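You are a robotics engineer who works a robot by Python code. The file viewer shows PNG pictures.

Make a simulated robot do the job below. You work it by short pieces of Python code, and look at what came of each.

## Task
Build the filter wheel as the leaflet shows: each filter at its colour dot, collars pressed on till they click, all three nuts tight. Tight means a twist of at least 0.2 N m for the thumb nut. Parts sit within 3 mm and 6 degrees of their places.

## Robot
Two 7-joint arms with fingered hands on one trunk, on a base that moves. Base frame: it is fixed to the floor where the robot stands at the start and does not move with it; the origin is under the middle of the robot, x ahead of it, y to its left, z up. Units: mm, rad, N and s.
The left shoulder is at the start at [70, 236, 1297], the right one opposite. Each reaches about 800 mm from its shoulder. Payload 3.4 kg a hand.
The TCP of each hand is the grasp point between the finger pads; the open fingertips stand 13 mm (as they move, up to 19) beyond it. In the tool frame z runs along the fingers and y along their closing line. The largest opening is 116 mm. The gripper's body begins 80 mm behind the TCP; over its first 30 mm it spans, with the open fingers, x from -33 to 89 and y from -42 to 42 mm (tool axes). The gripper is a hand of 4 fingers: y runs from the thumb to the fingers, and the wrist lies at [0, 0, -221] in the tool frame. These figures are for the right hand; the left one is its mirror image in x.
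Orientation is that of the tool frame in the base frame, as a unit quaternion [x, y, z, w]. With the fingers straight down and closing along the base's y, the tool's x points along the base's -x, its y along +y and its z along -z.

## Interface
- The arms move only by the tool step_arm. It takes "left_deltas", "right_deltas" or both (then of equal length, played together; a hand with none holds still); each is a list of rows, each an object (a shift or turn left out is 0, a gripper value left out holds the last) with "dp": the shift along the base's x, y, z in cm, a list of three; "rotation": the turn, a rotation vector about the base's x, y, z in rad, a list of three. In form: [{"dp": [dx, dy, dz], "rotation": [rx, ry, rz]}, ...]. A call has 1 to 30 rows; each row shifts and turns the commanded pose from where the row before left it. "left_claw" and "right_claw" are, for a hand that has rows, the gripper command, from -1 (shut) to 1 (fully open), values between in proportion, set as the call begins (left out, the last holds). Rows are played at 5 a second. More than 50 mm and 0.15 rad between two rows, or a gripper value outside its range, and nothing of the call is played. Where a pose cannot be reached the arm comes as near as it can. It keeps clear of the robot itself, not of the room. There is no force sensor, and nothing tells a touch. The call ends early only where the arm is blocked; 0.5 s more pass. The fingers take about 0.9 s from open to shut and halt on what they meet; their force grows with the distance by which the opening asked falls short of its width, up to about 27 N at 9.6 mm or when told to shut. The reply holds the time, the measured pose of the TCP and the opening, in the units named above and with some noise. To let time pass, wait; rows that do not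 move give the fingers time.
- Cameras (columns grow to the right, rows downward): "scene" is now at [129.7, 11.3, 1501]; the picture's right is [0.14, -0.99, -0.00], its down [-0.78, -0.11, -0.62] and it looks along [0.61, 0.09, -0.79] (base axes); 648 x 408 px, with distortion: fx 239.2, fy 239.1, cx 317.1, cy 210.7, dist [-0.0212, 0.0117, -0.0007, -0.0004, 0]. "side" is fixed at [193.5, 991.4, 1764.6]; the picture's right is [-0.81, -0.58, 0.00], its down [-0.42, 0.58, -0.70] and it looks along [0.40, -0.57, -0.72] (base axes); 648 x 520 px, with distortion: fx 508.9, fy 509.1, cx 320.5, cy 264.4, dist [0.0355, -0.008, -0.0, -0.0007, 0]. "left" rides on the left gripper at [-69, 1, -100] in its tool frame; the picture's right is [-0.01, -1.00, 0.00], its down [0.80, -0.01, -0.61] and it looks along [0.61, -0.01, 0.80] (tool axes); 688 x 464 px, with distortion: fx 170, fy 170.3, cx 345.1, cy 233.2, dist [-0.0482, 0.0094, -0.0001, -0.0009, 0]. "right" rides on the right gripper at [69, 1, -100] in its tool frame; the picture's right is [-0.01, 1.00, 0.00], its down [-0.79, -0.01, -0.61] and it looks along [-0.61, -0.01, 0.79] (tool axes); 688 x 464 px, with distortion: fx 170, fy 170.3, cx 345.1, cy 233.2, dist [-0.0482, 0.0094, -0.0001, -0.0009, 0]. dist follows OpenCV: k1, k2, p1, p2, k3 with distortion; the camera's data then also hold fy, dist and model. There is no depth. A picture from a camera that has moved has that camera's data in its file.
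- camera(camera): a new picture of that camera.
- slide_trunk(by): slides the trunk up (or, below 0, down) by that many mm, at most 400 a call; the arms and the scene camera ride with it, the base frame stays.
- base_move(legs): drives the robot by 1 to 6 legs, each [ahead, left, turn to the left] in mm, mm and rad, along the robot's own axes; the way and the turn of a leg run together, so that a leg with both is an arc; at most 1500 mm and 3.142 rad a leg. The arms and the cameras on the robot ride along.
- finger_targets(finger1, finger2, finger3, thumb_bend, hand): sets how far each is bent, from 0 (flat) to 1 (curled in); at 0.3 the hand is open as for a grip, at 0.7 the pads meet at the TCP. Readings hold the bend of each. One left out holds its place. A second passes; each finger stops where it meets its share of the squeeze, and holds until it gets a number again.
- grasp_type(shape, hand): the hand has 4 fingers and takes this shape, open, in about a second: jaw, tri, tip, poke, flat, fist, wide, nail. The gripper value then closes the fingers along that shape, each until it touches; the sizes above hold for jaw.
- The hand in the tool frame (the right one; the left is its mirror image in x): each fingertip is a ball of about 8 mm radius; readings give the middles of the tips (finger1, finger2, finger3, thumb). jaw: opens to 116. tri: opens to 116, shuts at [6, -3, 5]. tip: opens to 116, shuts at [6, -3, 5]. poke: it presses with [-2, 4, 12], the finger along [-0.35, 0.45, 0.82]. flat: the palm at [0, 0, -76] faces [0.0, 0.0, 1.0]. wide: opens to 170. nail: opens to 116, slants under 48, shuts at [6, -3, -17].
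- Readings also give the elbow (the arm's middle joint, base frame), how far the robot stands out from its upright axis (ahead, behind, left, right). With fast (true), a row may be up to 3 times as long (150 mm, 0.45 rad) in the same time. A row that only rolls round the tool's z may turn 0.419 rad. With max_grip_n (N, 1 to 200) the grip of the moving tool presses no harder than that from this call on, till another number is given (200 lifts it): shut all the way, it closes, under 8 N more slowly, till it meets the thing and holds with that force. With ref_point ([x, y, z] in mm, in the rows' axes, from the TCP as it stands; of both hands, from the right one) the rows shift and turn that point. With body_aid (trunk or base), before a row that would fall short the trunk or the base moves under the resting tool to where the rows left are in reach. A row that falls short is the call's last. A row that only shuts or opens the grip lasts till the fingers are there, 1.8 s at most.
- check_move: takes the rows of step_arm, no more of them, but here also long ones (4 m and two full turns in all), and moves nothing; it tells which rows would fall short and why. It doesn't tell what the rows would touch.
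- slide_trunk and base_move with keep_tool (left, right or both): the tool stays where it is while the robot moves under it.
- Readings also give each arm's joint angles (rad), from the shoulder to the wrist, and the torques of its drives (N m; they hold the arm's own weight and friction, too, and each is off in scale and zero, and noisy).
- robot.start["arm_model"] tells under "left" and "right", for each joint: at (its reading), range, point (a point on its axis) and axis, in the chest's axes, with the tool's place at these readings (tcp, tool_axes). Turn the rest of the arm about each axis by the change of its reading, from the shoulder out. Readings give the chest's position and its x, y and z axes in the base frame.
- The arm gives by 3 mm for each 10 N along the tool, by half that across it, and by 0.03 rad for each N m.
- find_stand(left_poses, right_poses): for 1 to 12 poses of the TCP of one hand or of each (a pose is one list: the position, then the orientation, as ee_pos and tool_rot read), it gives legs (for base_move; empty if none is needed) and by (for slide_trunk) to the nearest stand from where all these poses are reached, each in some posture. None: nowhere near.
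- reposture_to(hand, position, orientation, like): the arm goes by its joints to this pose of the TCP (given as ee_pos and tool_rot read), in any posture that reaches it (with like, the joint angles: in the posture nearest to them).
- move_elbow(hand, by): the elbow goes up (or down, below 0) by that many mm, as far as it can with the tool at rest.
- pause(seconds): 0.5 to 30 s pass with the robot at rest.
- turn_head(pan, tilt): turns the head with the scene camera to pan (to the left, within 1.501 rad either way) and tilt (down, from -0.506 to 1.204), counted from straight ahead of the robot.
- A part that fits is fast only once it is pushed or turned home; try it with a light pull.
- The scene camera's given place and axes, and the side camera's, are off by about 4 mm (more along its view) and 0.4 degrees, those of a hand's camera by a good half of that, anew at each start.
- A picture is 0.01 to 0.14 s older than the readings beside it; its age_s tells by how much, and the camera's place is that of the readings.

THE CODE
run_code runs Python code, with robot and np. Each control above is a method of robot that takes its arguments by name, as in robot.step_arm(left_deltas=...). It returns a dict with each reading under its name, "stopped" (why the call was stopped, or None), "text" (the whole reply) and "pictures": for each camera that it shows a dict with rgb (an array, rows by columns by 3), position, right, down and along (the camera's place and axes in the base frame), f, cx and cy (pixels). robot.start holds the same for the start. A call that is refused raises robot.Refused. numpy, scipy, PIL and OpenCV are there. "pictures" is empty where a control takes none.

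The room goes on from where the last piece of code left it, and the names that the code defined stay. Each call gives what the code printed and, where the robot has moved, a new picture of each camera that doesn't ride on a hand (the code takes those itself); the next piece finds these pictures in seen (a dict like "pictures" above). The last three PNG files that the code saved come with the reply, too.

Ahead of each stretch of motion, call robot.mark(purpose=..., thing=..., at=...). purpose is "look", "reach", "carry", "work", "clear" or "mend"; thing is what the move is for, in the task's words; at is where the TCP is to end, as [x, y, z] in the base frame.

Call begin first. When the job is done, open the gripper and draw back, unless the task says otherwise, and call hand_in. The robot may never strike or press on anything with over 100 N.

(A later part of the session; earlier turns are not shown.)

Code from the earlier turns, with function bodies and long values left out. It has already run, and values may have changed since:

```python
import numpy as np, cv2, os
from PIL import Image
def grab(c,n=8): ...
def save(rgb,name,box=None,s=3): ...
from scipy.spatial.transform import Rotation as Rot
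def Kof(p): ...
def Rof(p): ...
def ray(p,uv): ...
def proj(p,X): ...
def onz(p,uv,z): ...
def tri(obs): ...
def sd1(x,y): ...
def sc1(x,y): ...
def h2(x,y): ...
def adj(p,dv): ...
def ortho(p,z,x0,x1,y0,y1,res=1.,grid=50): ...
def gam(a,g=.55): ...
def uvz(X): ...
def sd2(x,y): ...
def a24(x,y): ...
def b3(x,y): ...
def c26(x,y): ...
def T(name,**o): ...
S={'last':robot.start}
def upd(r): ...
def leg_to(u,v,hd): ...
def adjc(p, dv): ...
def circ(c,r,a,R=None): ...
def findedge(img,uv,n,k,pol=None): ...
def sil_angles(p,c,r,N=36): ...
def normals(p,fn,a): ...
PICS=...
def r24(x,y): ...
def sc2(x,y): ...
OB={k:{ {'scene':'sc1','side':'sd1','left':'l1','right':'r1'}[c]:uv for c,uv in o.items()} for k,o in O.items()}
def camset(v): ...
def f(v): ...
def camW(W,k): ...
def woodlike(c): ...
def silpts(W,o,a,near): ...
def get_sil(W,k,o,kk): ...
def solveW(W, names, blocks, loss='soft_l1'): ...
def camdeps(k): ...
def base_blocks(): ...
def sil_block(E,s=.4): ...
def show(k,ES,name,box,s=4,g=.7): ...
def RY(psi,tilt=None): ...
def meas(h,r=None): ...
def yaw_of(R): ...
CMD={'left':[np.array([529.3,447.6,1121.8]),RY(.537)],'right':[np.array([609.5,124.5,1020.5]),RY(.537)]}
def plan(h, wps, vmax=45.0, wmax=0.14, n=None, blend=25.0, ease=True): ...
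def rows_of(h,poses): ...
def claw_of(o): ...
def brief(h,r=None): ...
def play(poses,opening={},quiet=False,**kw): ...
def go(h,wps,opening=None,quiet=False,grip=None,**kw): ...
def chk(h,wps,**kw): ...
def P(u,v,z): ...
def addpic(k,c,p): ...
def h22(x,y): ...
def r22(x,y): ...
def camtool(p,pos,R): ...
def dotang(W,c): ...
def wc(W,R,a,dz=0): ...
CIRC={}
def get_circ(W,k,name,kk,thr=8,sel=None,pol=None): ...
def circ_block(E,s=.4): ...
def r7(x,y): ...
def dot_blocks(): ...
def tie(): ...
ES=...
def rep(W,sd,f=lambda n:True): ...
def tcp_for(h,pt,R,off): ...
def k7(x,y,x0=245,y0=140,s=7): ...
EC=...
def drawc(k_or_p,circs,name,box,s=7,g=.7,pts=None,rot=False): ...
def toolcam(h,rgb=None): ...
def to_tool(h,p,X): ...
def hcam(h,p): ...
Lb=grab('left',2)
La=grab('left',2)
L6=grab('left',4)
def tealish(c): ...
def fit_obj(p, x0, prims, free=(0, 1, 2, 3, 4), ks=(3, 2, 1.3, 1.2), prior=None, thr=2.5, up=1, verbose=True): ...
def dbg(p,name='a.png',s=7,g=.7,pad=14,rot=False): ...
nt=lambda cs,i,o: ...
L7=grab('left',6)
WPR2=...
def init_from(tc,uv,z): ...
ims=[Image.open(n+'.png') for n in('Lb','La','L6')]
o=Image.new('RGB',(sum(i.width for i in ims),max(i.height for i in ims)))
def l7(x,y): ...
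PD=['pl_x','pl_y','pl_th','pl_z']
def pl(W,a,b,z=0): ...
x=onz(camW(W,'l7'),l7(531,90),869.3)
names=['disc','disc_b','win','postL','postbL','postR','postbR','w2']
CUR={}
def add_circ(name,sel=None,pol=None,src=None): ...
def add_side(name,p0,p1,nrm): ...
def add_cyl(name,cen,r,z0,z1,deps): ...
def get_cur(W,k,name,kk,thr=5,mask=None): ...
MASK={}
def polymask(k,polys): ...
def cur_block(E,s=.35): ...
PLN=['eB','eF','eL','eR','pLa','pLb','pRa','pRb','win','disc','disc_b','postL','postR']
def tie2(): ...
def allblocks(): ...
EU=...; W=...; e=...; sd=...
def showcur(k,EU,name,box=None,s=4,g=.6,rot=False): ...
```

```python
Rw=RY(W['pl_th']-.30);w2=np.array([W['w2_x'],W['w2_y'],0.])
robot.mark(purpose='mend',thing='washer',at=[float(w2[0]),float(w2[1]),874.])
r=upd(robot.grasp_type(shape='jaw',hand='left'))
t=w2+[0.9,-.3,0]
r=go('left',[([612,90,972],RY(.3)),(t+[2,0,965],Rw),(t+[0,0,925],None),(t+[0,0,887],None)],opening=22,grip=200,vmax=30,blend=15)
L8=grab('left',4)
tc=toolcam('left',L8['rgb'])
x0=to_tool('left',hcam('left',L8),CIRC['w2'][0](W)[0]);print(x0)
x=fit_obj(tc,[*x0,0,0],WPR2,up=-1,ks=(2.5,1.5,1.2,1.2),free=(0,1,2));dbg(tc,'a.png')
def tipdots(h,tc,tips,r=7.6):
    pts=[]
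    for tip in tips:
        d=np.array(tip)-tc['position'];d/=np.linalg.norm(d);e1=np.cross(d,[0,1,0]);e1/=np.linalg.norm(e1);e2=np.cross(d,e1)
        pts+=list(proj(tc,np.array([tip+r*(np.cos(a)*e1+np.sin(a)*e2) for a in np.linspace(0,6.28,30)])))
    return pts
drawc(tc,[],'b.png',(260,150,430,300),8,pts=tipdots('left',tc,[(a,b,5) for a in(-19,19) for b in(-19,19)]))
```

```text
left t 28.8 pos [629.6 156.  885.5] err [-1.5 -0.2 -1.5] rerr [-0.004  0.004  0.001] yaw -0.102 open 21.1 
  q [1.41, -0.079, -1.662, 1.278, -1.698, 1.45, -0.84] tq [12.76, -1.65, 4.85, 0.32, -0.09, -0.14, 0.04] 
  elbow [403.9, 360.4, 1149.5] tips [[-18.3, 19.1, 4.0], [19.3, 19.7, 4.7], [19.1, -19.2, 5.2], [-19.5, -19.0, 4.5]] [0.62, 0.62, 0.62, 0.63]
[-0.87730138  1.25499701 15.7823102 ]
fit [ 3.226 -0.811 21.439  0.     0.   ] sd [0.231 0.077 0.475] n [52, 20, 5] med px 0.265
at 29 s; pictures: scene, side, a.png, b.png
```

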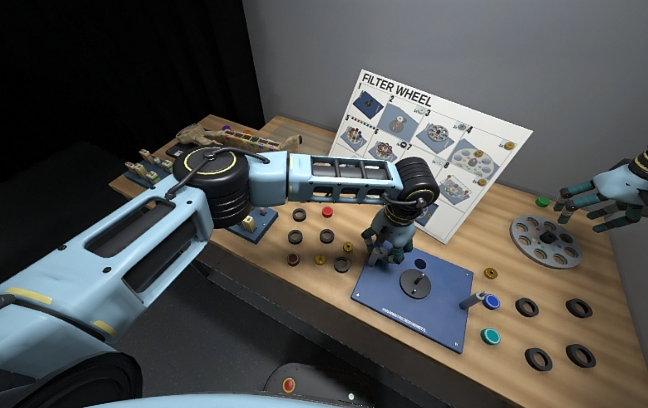

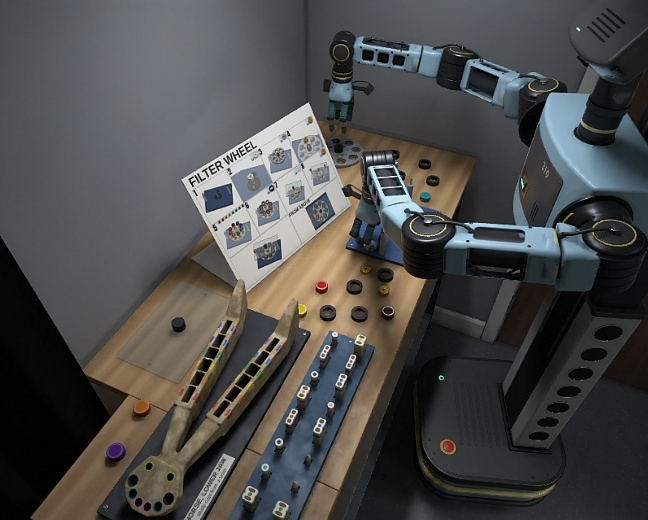

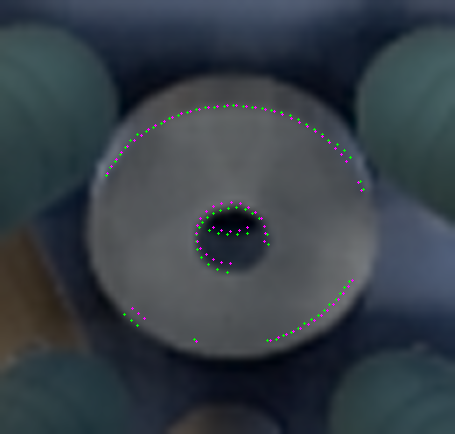

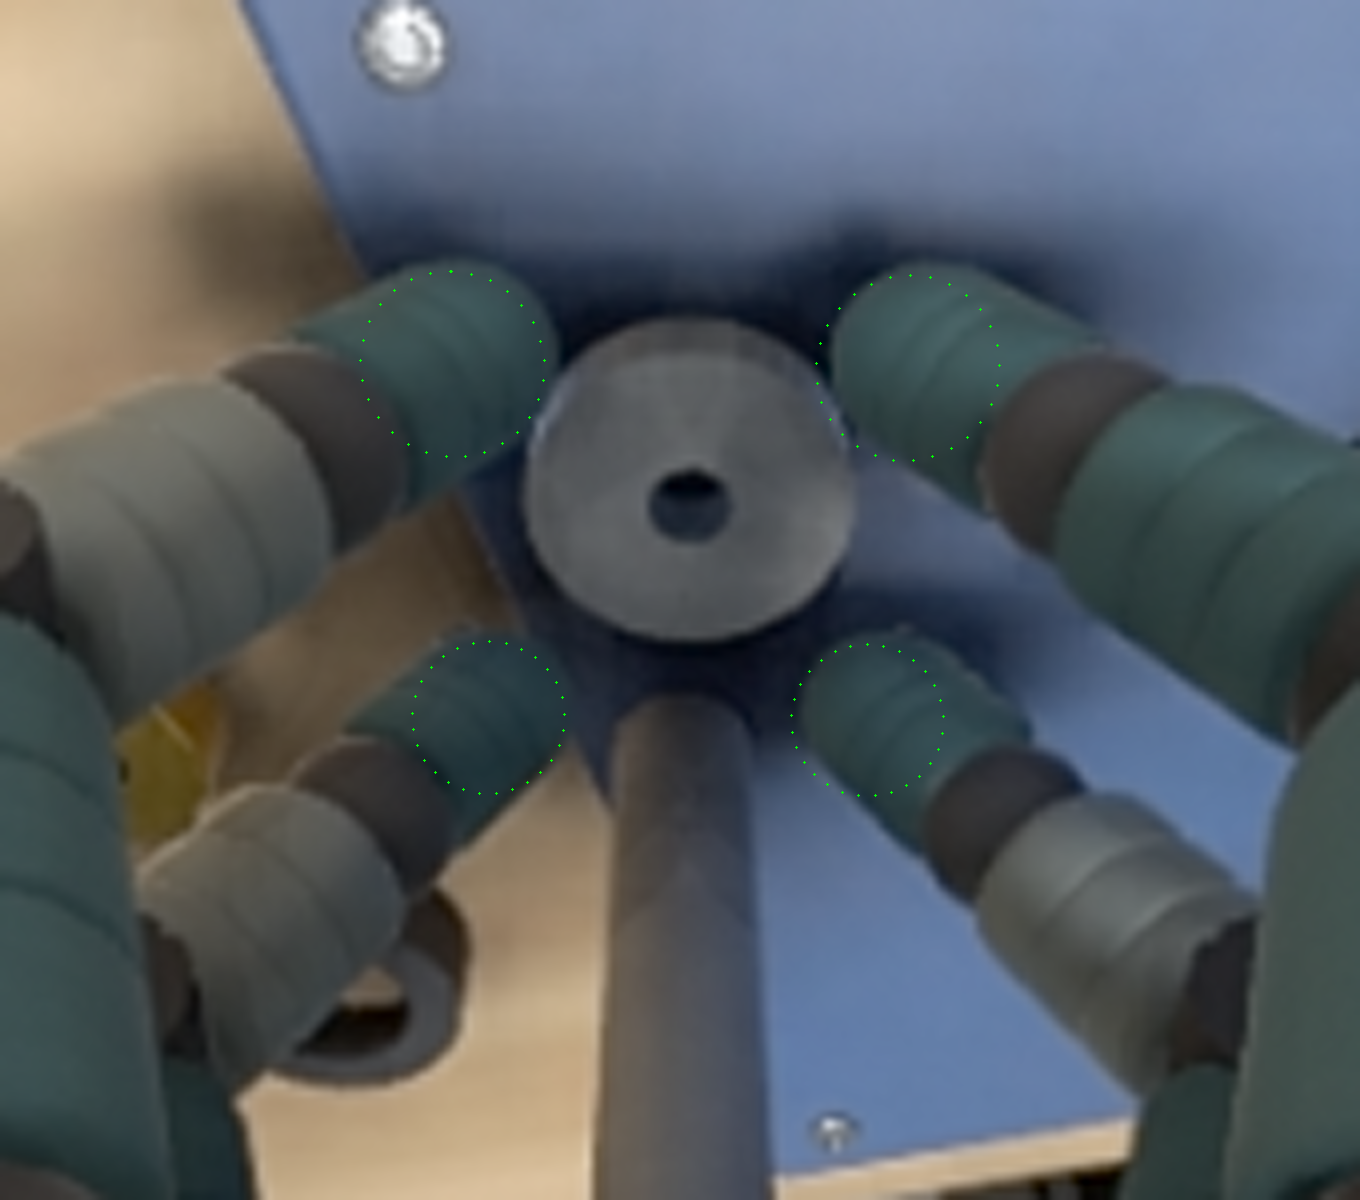

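```python
def coarse(p,x0,prims,rng=5,up=1):
    x=np.array(x0,float);img=np.asarray(p['rgb'],np.float32)
    g=cv2.GaussianBlur(img,(0,0),.7);gx=cv2.Sobel(g,cv2.CV_32F,1,0,ksize=3)/8;gy=cv2.Sobel(g,cv2.CV_32F,0,1,ksize=3)/8
    UV=[];NN=[];R=Rot.from_rotvec([x[3],x[4],0]).as_matrix()
    if len(x)>5: R=R@Rot.from_rotvec([0,0,x[5]]).as_matrix()
    for pr in prims:
        o=pr[4] if len(pr)>4 else (0,0)
        fn=lambda b:circ([o[0],o[1],up*pr[0]],pr[1],b)@R.T+x[:3];c=fn(np.array([0,np.pi])).mean(0)
        a=np.linspace(0,2*np.pi,int(np.clip(pr[1]*4,16,70)),endpoint=False);uv,n=normals(p,fn,a)
        d=(p['position']-c)[:2];cs=(fn(a)-c)[:,:2]@d/np.linalg.norm(d)/pr[1];ok=np.ones(len(a),bool)
        if pr[2] is not None: ok=pr[2](cs,np.full((len(a),3),100.),np.full((len(a),3),100.))
        UV.append(uv[ok]);NN.append(n[ok])
    UV=np.concatenate(UV);NN=np.concatenate(NN);ds=np.arange(-rng,rng+.1,.5);D=np.array([(a,b) for a in ds for b in ds])
    q=(UV[None]+D[:,None]).astype(np.float32)
    sc=np.linalg.norm(cv2.remap(gx,q[...,0],q[...,1],cv2.INTER_LINEAR)*NN[None,:,0,None]+cv2.remap(gy,q[...,0],q[...,1],cv2.INTER_LINEAR)*NN[None,:,1,None],axis=2)
    b=D[np.sqrt(np.minimum(sc,30)).mean(1).argmax()]
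    d=ray(p,proj(p,x[:3])+b);x[:3]=p['position']+d*(x[2]-p['position'][2])/d[2];return x
def fitc(p,x0,prims,rng=5,up=1,ks=(1.5,1.3,1.2),**kw): return fit_obj(p,coarse(p,x0,prims,rng,up),prims,up=up,ks=ks,**kw)
x=fitc(tc,[*x0,0,0],WPR2,up=-1,free=(0,1,2));dbg(tc,'a.png')
FC={'left':np.array([-1.,-1.,0])}
```

```text
fit [ 0.422 -0.995 15.104  0.     0.   ] sd [0.184 0.046 0.357] n [37, 25, 6] med px 0.063
at 29 s; pictures: a.png
```

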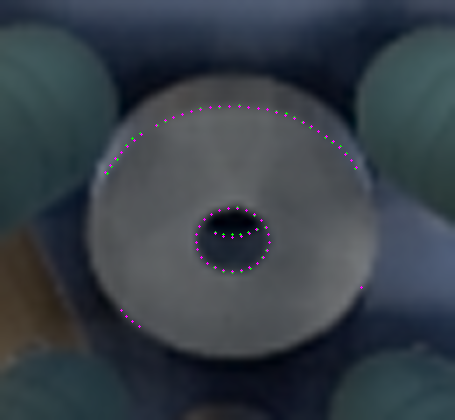

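```python
def tealish(c): return (c[:,1]>c[:,0]*1.22)&(c[:,2]>c[:,0]*1.1)&(c[:,2]<c[:,1]*1.17)
x=fitc(tc,[*x0,0,0],WPR2,up=-1,free=(0,1,2))
p0,Rc=CMD['left'];d=Rc.apply([x[0]-FC['left'][0]-.3,x[1]-FC['left'][1],0]);dz=x[2]+7.6-12.7+3
print(d,dz)
p1=p0+d-[0,0,dz]
r=play({'left':[(p0+d-[0,0,z],Rc) for z in(3,7,dz-2.5,dz-1,dz)]})
La=grab('left',2);tc=toolcam('left',La['rgb']);x=fitc(tc,[-.7,-1,4,0,0],WPR2,up=-1,free=(0,1,2))
save(gam(La['rgb'],.7),'a.png',(260,150,430,300),6)
```

```text
fit [ 0.094 -1.015 14.59   0.     0.   ] sd [0.102 0.037 0.183] n [77, 29, 26, 6] med px 0.098
[-0.79148716  0.06645556  0.        ] 12.490370286693253
left t 30.4 pos [629.6 156.8 876.1] err [-0.7  0.6  1.6] rerr [-0.002  0.    -0.001] yaw -0.104 open 22.4 
  q [1.395, -0.082, -1.676, 1.265, -1.71, 1.429, -0.845] tq [10.99, -0.55, 3.38, 0.38, -0.19, -0.09, 0.05] 
  elbow [402.6, 359.3, 1144.1] tips [[-18.3, 19.1, 4.0], [18.6, 17.6, 3.8], [19.2, -19.9, 3.6], [-19.5, -19.0, 4.5]] [0.62, 0.63, 0.63, 0.62]
fit [-0.404 -1.043  4.028  0.     0.   ] sd [0.096 0.035 0.157] n [83, 31, 28, 7] med px 0.099
at 30 s; pictures: scene, side, a.png
```

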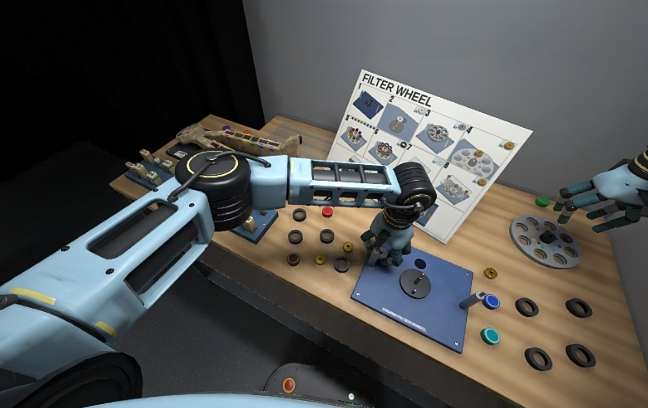

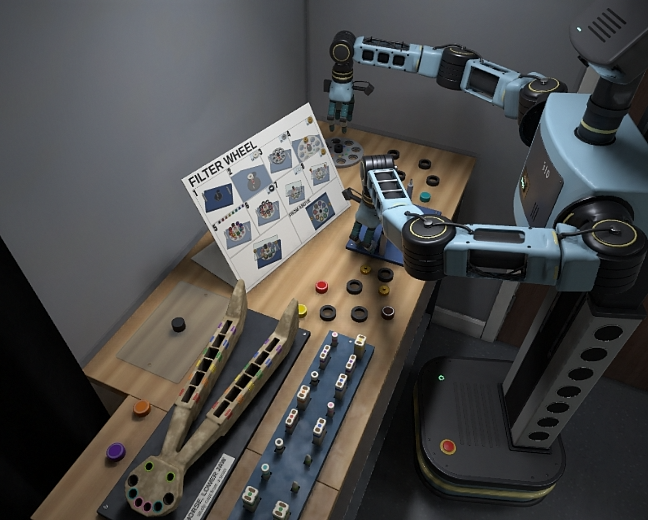

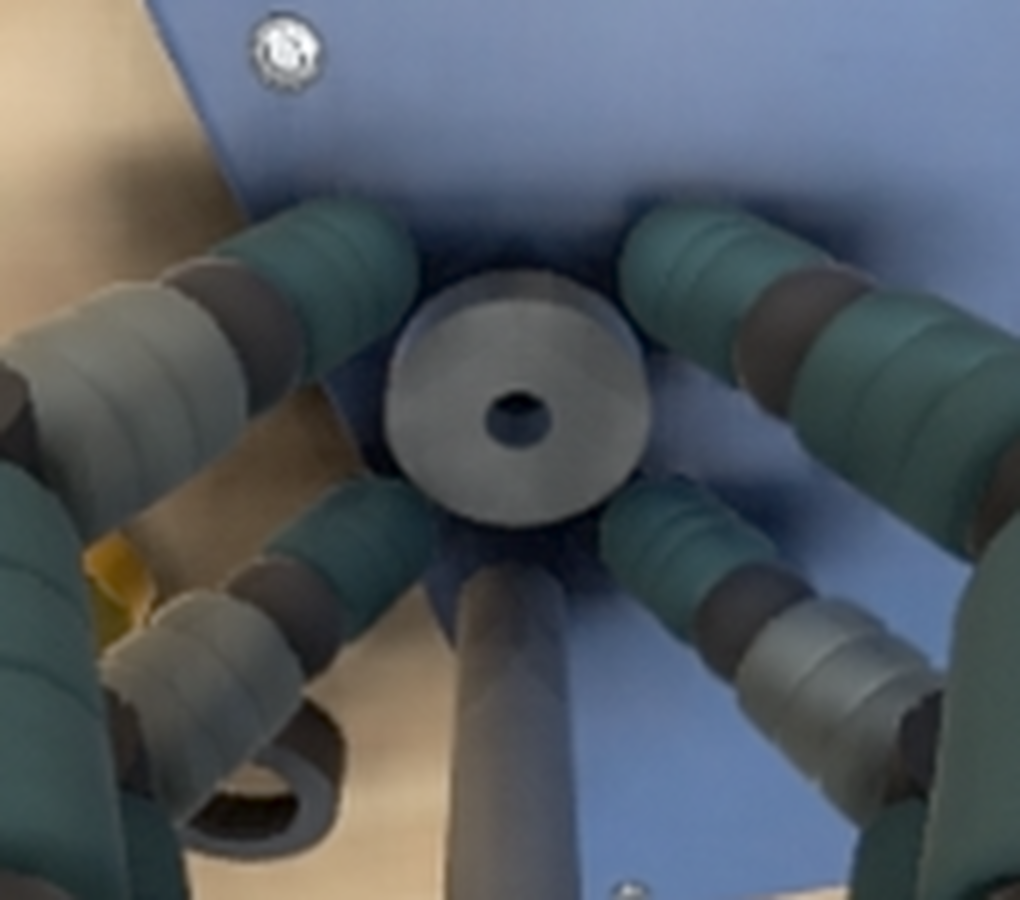

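```python
p2=p1-[0,0,1.5]
r=play({'left':[(p2,Rc)]},quiet=True)
r=play({'left':[(p2,Rc)]},{'left':0},max_grip_n=12)
La=grab('left',2);tc=toolcam('left',La['rgb']);x=fitc(tc,[-.7,-1,3.5,0,0],WPR2,up=-1)
save(gam(La['rgb'],.7),'a.png',(290,170,400,260),8)
robot.mark(purpose='carry',thing='washer',at=[613,57,883])
r=play({'left':[(p2+[0,0,z],Rc) for z in(3,7,12)]},max_grip_n=7)
Lb=grab('left',2);tc=toolcam('left',Lb['rgb']);x=fitc(tc,[-.7,-1,4,0,0],WPR2,up=-1)
save(gam(Lb['rgb'],.7),'b.png',(290,170,400,260),8)
```

```text
left t 31.7 pos [629.9 157.3 876.5] err [-0.4  1.1  3.5] rerr [0.    0.004 0.001] yaw -0.102 open 6.8 
  q [1.395, -0.086, -1.677, 1.26, -1.71, 1.433, -0.845] tq [9.25, -1.4, 2.05, 0.91, 0.28, -0.36, 0.03] 
  elbow [405.5, 358.1, 1145.6] tips [[-18.7, 12.9, 4.5], [18.2, 13.2, 5.8], [19.2, -12.7, 4.3], [-19.8, -10.6, 4.6]] [0.67, 0.67, 0.67, 0.68]
fit [-1.306 -1.122  4.827 -0.007 -0.011] sd [0.202 0.056 0.355 0.011 0.008] n [42, 9, 27, 7] med px 0.098
left t 33.0 pos [629.  154.2 883.8] err [-1.3 -2.  -1.2] rerr [0.    0.002 0.001] yaw -0.102 open 0.9 
  q [1.41, -0.079, -1.667, 1.281, -1.703, 1.445, -0.833] tq [13.55, -1.38, 5.2, 0.49, -0.01, -0.01, 0.02] 
  elbow [405.7, 360.9, 1148.2] tips [[-19.2, 6.8, 3.5], [19.3, 6.5, 3.6], [18.8, -6.9, 3.4], [-19.7, -4.9, 4.3]] [0.71, 0.71, 0.71, 0.71]
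fit [-2.36  -1.745  7.838 -0.051  0.005] sd [0.276 0.082 0.438 0.012 0.013] n [39, 27, 7] med px 0.146
at 33 s; pictures: scene, side, a.png, b.png
```

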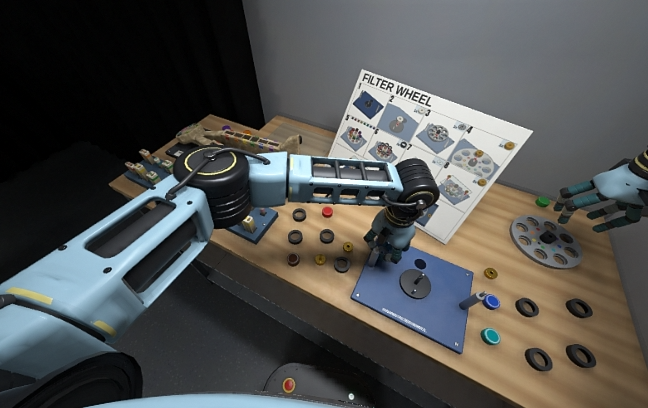

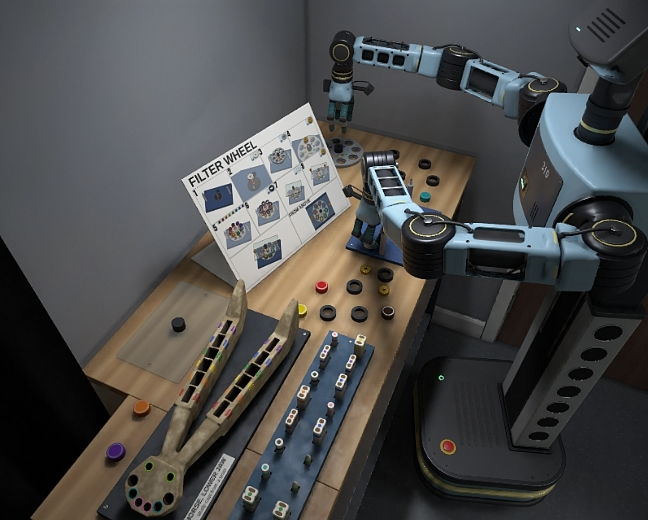

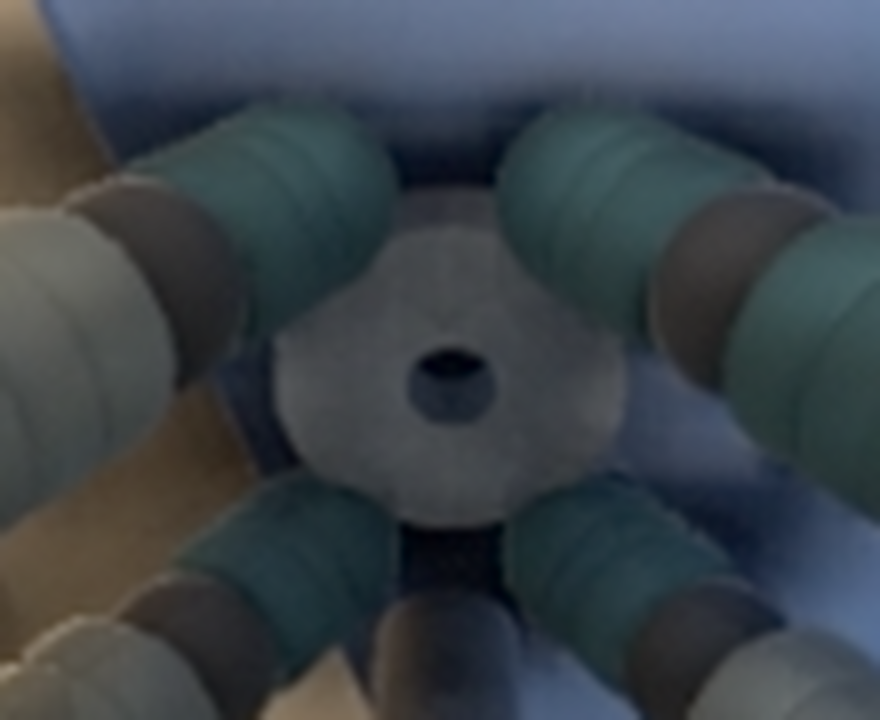

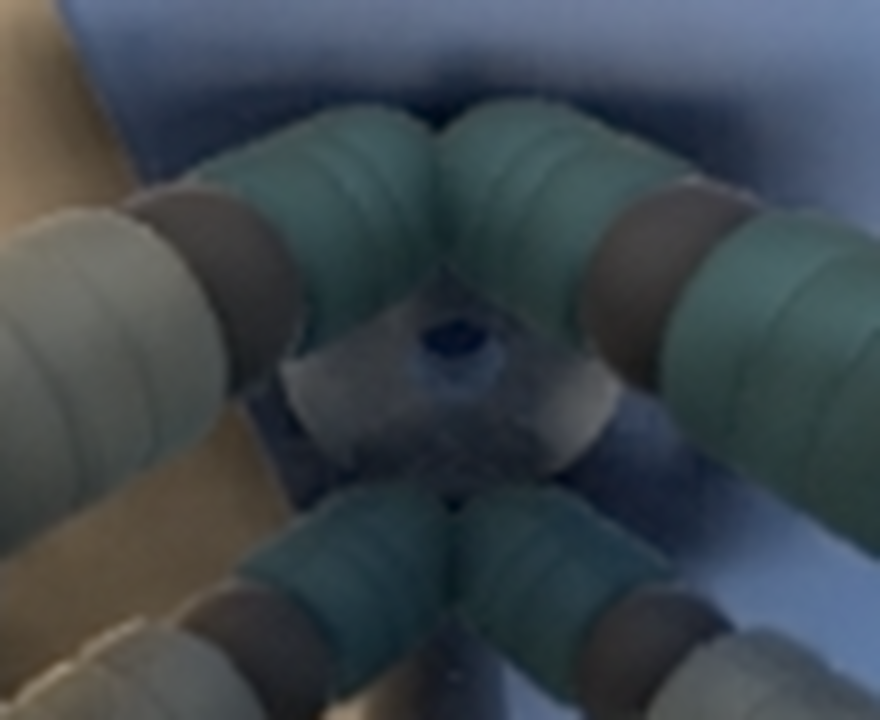

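```python
def locate(k,names,ks=(3,1.8,1.3),sig=(1.2,.004),extra=(),verbose=True):
    global W
    nn=[f'n_{k}{j}' for j in range(6)];s_=np.array([sig[0]]*3+[sig[1]]*3)
    for kk in ks:
        E=[e for n in names if (e:=get_cur(W,k,n,kk))]
        W,sd,cost=solveW(W,nn+list(extra),[(lambda W:np.array([W[n] for n in nn])/s_,nn,False)]+[cur_block(e) for e in E])
    if verbose: print(k,'n',np.array([W[n] for n in nn]).round(4),'sd',np.array([sd[n] for n in nn]).round(4),'pts',sum(len(e['t']) for e in E),'rms',round(np.sqrt(cost/sum(len(e['t']) for e in E))*.35,3))
    return E
def toplate(X): d=np.array(X)-pl(W,0,0);c,s=np.cos(W['pl_th']),np.sin(W['pl_th']);return np.array([d[0]*c+d[1]*s,-d[0]*s+d[1]*c,d[2]])
Lb=grab('left',8);addpic('l9','left',Lb)
polymask('l9',[[(205,225),(330,180),(365,180),(490,225),(560,463),(140,463)]])
E=locate('l9',PLN);showcur('l9',E,'a.png',s=3,g=.5)
p=camW(W,'l9')
for z in(0,2,4):
    x=fitc(p,[W['w2_x'],W['w2_y'],W['pl_z']+7.6+z,0,0],[WPR2[0],WPR2[2],WPR2[3]],free=(0,1),rng=6,thr=1.5);print(toplate(x[:3]),to_tool('left',p,x[:3]))
    if z==0: dbg(p,'b.png',s=12,g=.5)
save(gam(grab('scene',3)['rgb'],.6),'c.png',(340,200,430,300),10)
```

```text
l9 n [-1.9011 -2.7139 -0.3937 -0.0009  0.0053  0.0041] sd [0.0681 0.1115 0.1163 0.0007 0.0005 0.0004] pts 215 rms 0.165
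{'eF': (16, -0.11), 'eL': (11, 0.05), 'eR': (43, -0.07), 'pRa': (21, -0.02), 'pRb': (22, 0.02), 'win': (70, -0.03), 'disc': (15, 0.34), 'disc_b': (17, 0.11)}
fit [628.988 154.776 870.084   0.      0.   ] sd [0.093 0.071] n [33, 26, 6] med px 0.359
[34.65662451 92.68708426  7.6       ] [ 1.07510623 -2.17071865 13.12196932]
fit [630.298 154.948 872.084   0.      0.   ] sd [0.085 0.078] n [38, 26, 6] med px 0.405
[35.97471006 92.5990094   9.6       ] [-0.20350412 -1.87752248 11.11590395]
fit [631.512 155.207 874.084   0.      0.   ] sd [0.077 0.078] n [38, 26, 6] med px 0.323
[37.21525887 92.61553081 11.6       ] [-1.37713861 -1.50730437  9.10972476]
at 33 s; pictures: a.png, b.png, c.png
```

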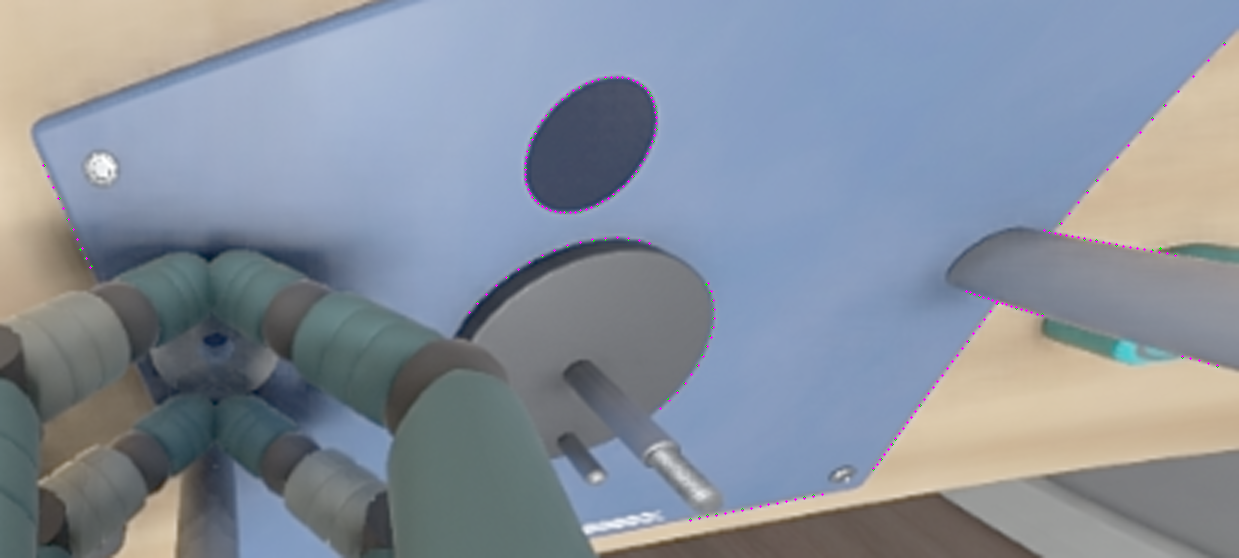

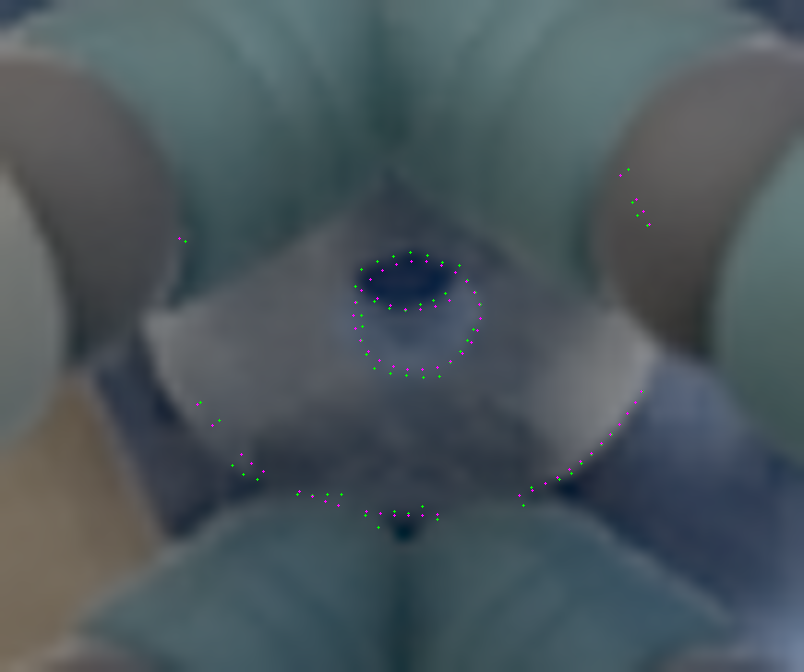

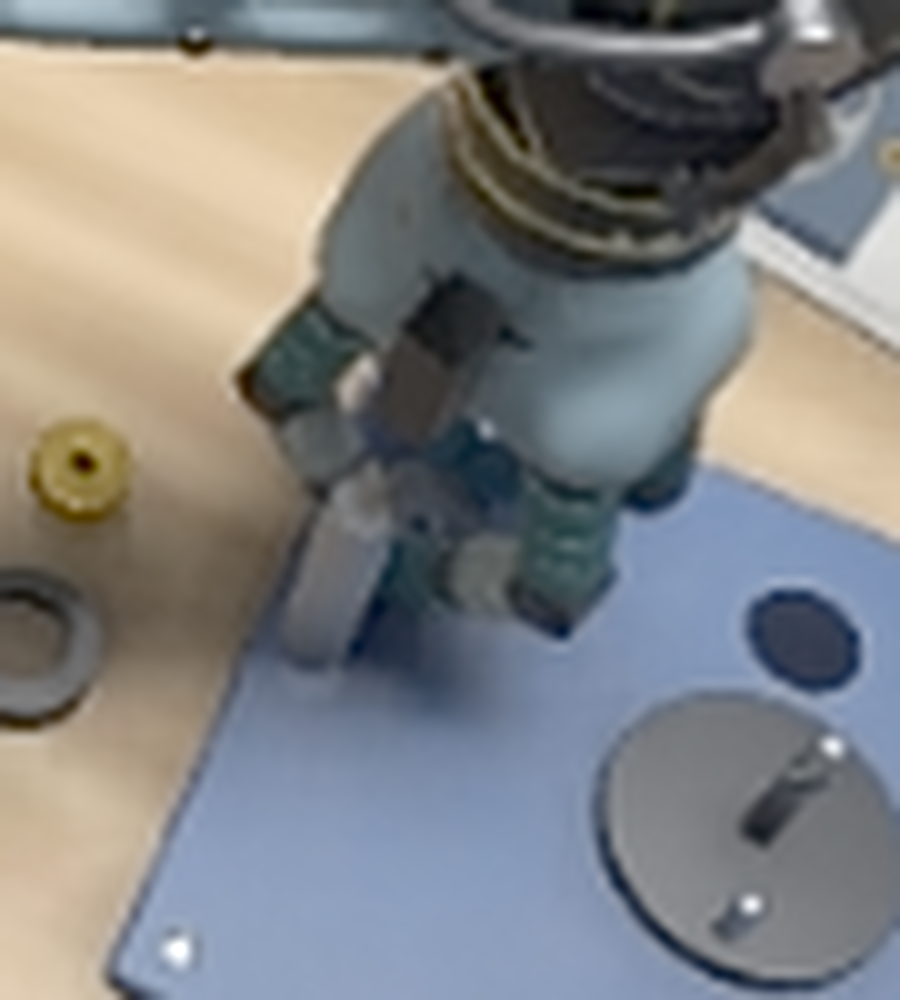

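```python
def true_tool(k,h):
    p=camW(W,k);tc=toolcam(h);R=Rof(p)@Rof(tc).T
    return p['position']+R@(FC[h]-tc['position']),Rot.from_matrix(R)
def off(k,h):
    t,R=true_tool(k,h);d=t-CMD[h][0];print(' tool in plate',toplate(t).round(2),'true-cmd',d.round(2),'rot',(R*CMD[h][1].inv()).as_rotvec().round(4));return d
d=off('l9','left')
Rp=RY(W['pl_th'])
a0=CMD['left'][0]
goal=pl(W,43,112.8,0)-d;goal[2]=a0[2]-4.6
robot.mark(purpose='mend',thing='washer',at=[float(x) for x in goal])
poses=[(a0-[0,0,3],Rc),(a0-[0,0,4.6],Rc)]
for f in(.12,.35,.62,.87,1,1): poses.append((a0-[0,0,4.6]+f*(goal-a0+[0,0,4.6]),RY(W['pl_th']-.3*(1-f))))
r=play({'left':poses})
r=play({'left':[(goal,Rp)]},{'left':23},max_grip_n=200)
La=grab('left',4);addpic('l10','left',La);MASK['l10']=MASK['l9']
E=locate('l10',PLN);d=off('l10','left');p=camW(W,'l10')
x=fitc(p,[*pl(W,43,112.8,7.6),0,0],WPR2,rng=6);print(toplate(x[:3]),to_tool('left',p,x[:3]))
save(gam(La['rgb'],.6),'a.png',(260,150,430,300),7)
```

```text
tool in plate [37.05 93.25 20.71] true-cmd [ 0.9  -0.42 -1.82] rot [-0.0056  0.0039  0.0001]
left t 34.9 pos [629.9 175.7 880.6] err [-2.4 -0.9  0.2] rerr [-0.004  0.002 -0.004] yaw 0.192 open 0.1 
  q [1.4, -0.028, -1.66, 1.295, -1.71, 1.442, -0.578] tq [12.75, -0.23, 4.47, 0.34, -0.11, 0.11, 0.05] 
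  elbow [399.1, 372.7, 1143.5] tips [[-19.2, 6.8, 3.5], [18.9, 6.0, 3.7], [19.1, -6.1, 4.4], [-18.6, -5.0, 4.4]] [0.71, 0.71, 0.71, 0.7]
left t 35.9 pos [631.5 175.7 880. ] err [-0.8 -0.9 -0.4] rerr [-0.004  0.002 -0.004] yaw 0.192 open 23.3 
  q [1.4, -0.028, -1.662, 1.293, -1.71, 1.442, -0.576] tq [13.47, -1.39, 5.19, 0.49, 0.0, -0.06, -0.01] 
  elbow [399.1, 372.7, 1143.5] tips [[-18.9, 20.3, 4.3], [19.4, 18.5, 5.5], [19.3, -19.2, 5.4], [-19.7, -19.2, 4.1]] [0.62, 0.62, 0.62, 0.62]
l10 n [-0.7134 -2.0754  1.3297 -0.0023  0.0067  0.007 ] sd [0.0922 0.1515 0.1482 0.0007 0.0006 0.0005] pts 250 rms 0.199
 tool in plate [ 42.19 112.91  14.8 ] true-cmd [ 0.09 -0.47 -3.13] rot [-0.0119  0.0049 -0.0041]
fit [633.567 175.667 869.622  -0.008  -0.02 ] sd [0.122 0.046 0.237 0.007 0.006] n [80, 28, 27, 7] med px 0.073
[ 43.23242772 112.27856869   7.13847411] [-2.10080117 -1.54380554  7.65647821]
at 36 s; pictures: scene, side, a.png
```

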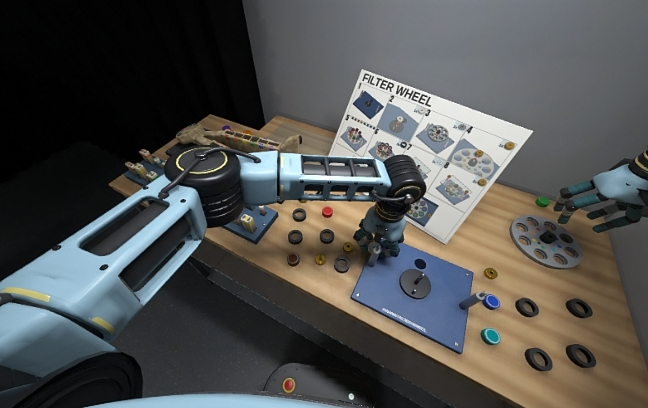

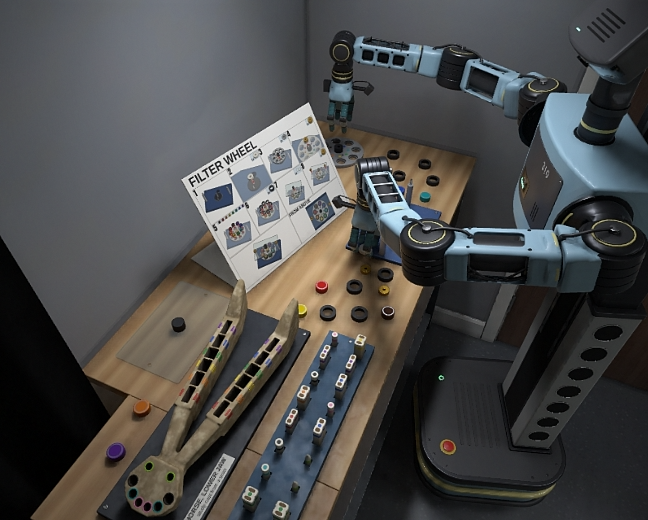

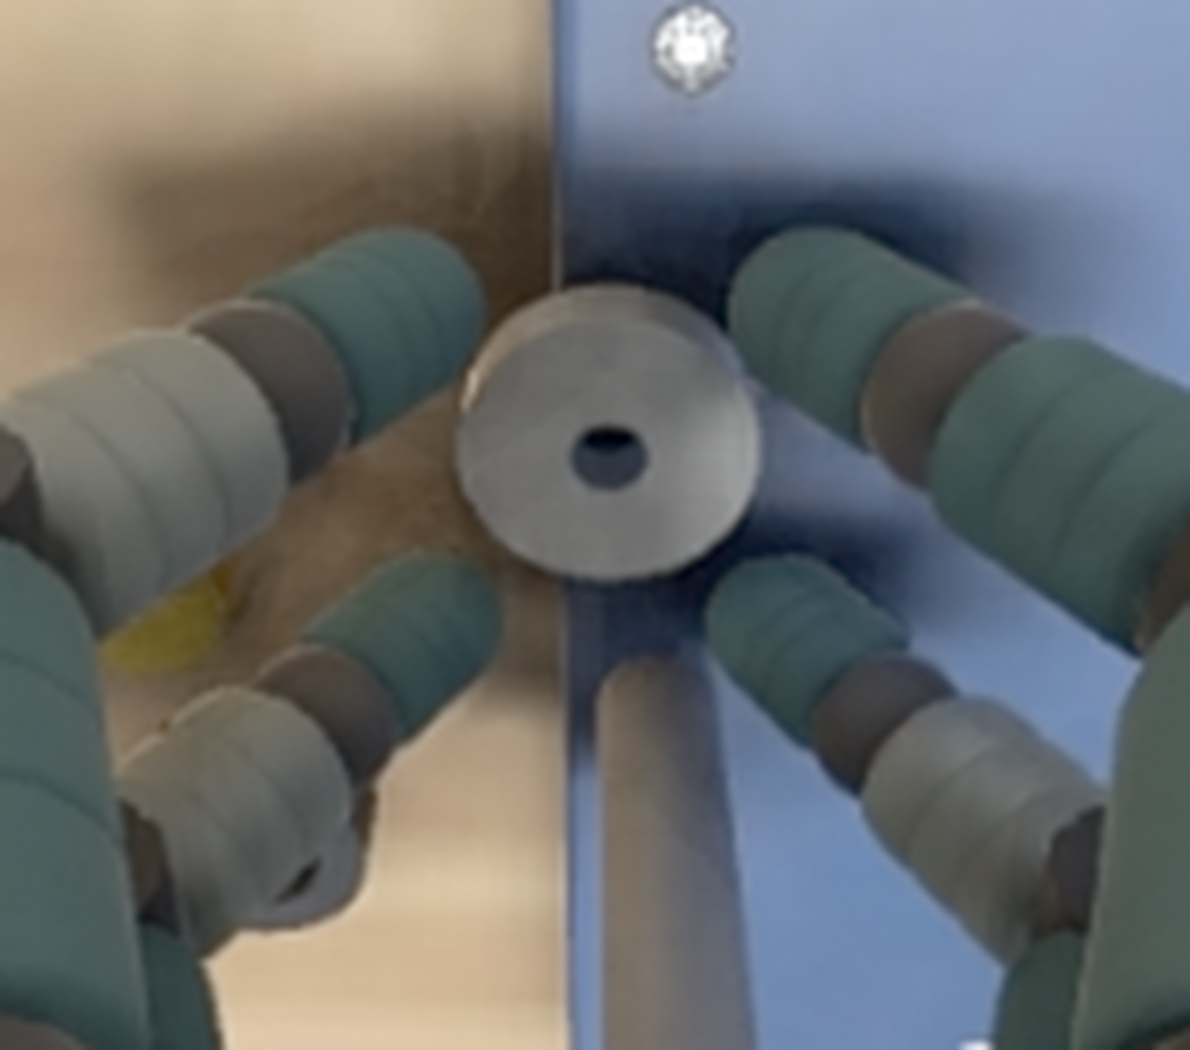

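```python
Aax=pl(W,1,0)-pl(W,0,0);Bax=pl(W,0,1)-pl(W,0,0)
p0,Rc=CMD['left'];c0=p0+Rc.apply([0,0,5]);c1=c0+Rc.apply([-1.1,-.54,0])+.7*Bax-[0,0,7.2]
poses=[]
for f,g in((.35,.0),(.75,.4),(1,.85),(1,1)):
    Rr=Rot.from_rotvec(-.244*f*Aax)*Rc;c=c0+(c1-c0)*[min(1,2*f),min(1,2*f),g];poses.append((c-Rr.apply([0,0,5]),Rr))
robot.mark(purpose='reach',thing='washer',at=[float(x) for x in poses[-1][0]])
r=play({'left':poses})
La=grab('left',3);tc=toolcam('left',La['rgb']);x=fitc(tc,[-1,-.5,1.3,.244,0],WPR2,up=-1);x=fitc(tc,[-1,-.5,1.3,-.244,0],WPR2,up=-1)
save(gam(La['rgb'],.6),'a.png',(260,150,430,300),7)
```

```text
left t 37.1 pos [631.2 178.6 871.3] err [-1.9  0.5 -1.8] rerr [ 0.002  0.006 -0.004] yaw 0.194 open 23.5 
  q [1.314, 0.129, -1.585, 1.375, -1.66, 1.286, -0.682] tq [13.31, -1.07, 5.62, 0.95, 0.18, -0.29, 0.0] 
  elbow [375.0, 409.7, 1122.8] tips [[-18.9, 20.3, 4.3], [19.4, 18.5, 5.5], [19.5, -20.0, 5.4], [-19.7, -19.2, 4.1]] [0.62, 0.62, 0.62, 0.62]
fit [2.694 0.112 8.124 0.128 0.269] sd [0.167 0.087 0.3   0.02  0.014] n [66, 25, 18, 4] med px 0.331
fit [-0.316 -2.524  1.174 -0.235 -0.015] sd [0.13  0.033 0.221 0.006 0.005] n [81, 31, 28, 3] med px 0.091
at 37 s; pictures: scene, side, a.png
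```

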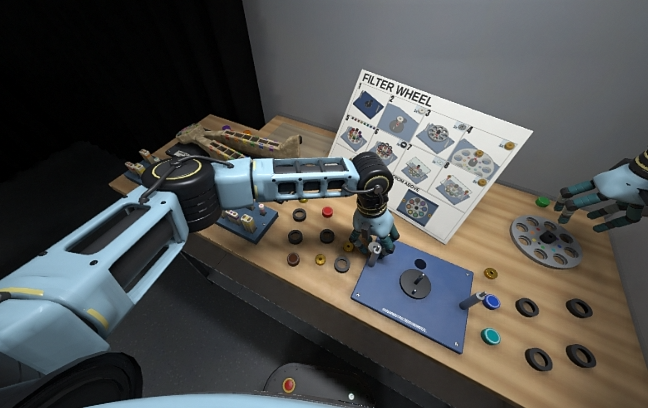

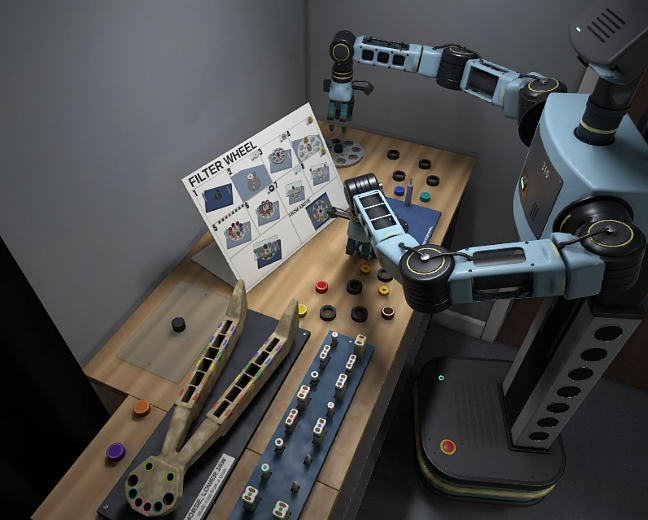

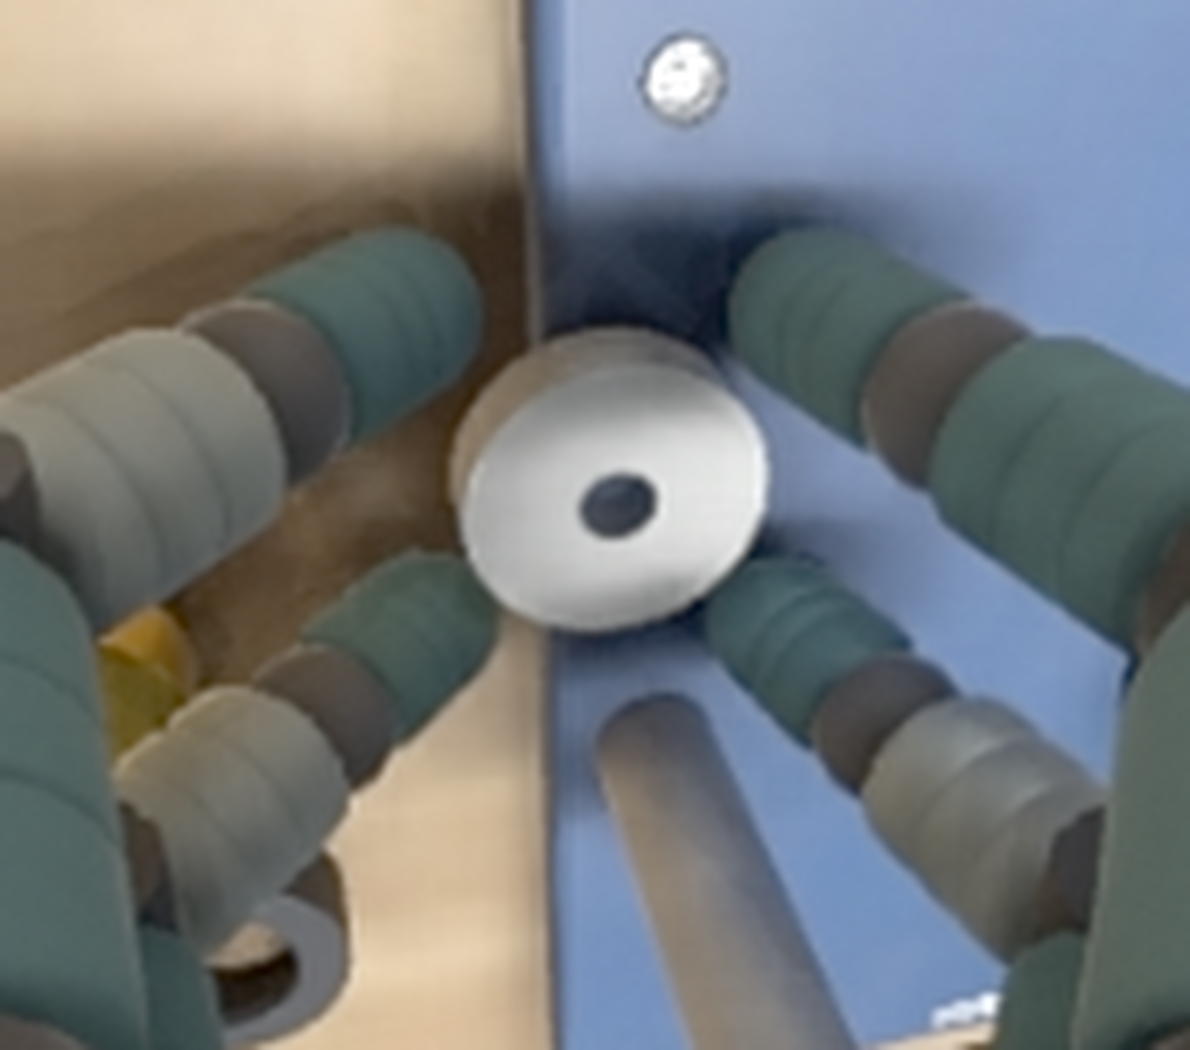

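```python
p0,Rc=CMD['left']
r=play({'left':[(p0,Rc)]*5},{'left':0},max_grip_n=8)
La=grab('left',3);tc=toolcam('left',La['rgb'])
save(gam(La['rgb'],.6),'a.png',(280,160,410,280),9)
for t0 in(-.235,-.12,0): x=fitc(tc,[-1,-1.5,1.2,t0,0],WPR2,up=-1)
```

```text
left t 38.6 pos [631.9 180.3 871.2] err [-1.2  2.2 -1.9] rerr [ 0.002  0.005 -0.006] yaw 0.192 open 9.9 
  q [1.314, 0.129, -1.585, 1.374, -1.658, 1.288, -0.686] tq [13.43, -3.02, 5.71, 1.75, 0.47, -0.68, 0.05] 
  elbow [375.0, 409.7, 1122.8] tips [[-19.3, 10.9, 3.1], [19.1, 6.0, 2.3], [18.7, -8.6, 2.8], [-18.1, -7.1, 1.8]] [0.68, 0.72, 0.7, 0.68]
fit [-2.777 -0.983 -1.746 -0.097 -0.07 ] sd [0.314 0.052 0.468 0.009 0.012] n [21, 29, 7] med px 0.046
fit [-2.782 -0.985 -1.752 -0.097 -0.07 ] sd [0.312 0.051 0.465 0.009 0.012] n [21, 29, 7] med px 0.045
fit [-2.79  -0.983 -1.766 -0.097 -0.07 ] sd [0.311 0.051 0.463 0.009 0.012] n [21, 29, 7] med px 0.048
at 39 s; pictures: scene, side, a.png
```

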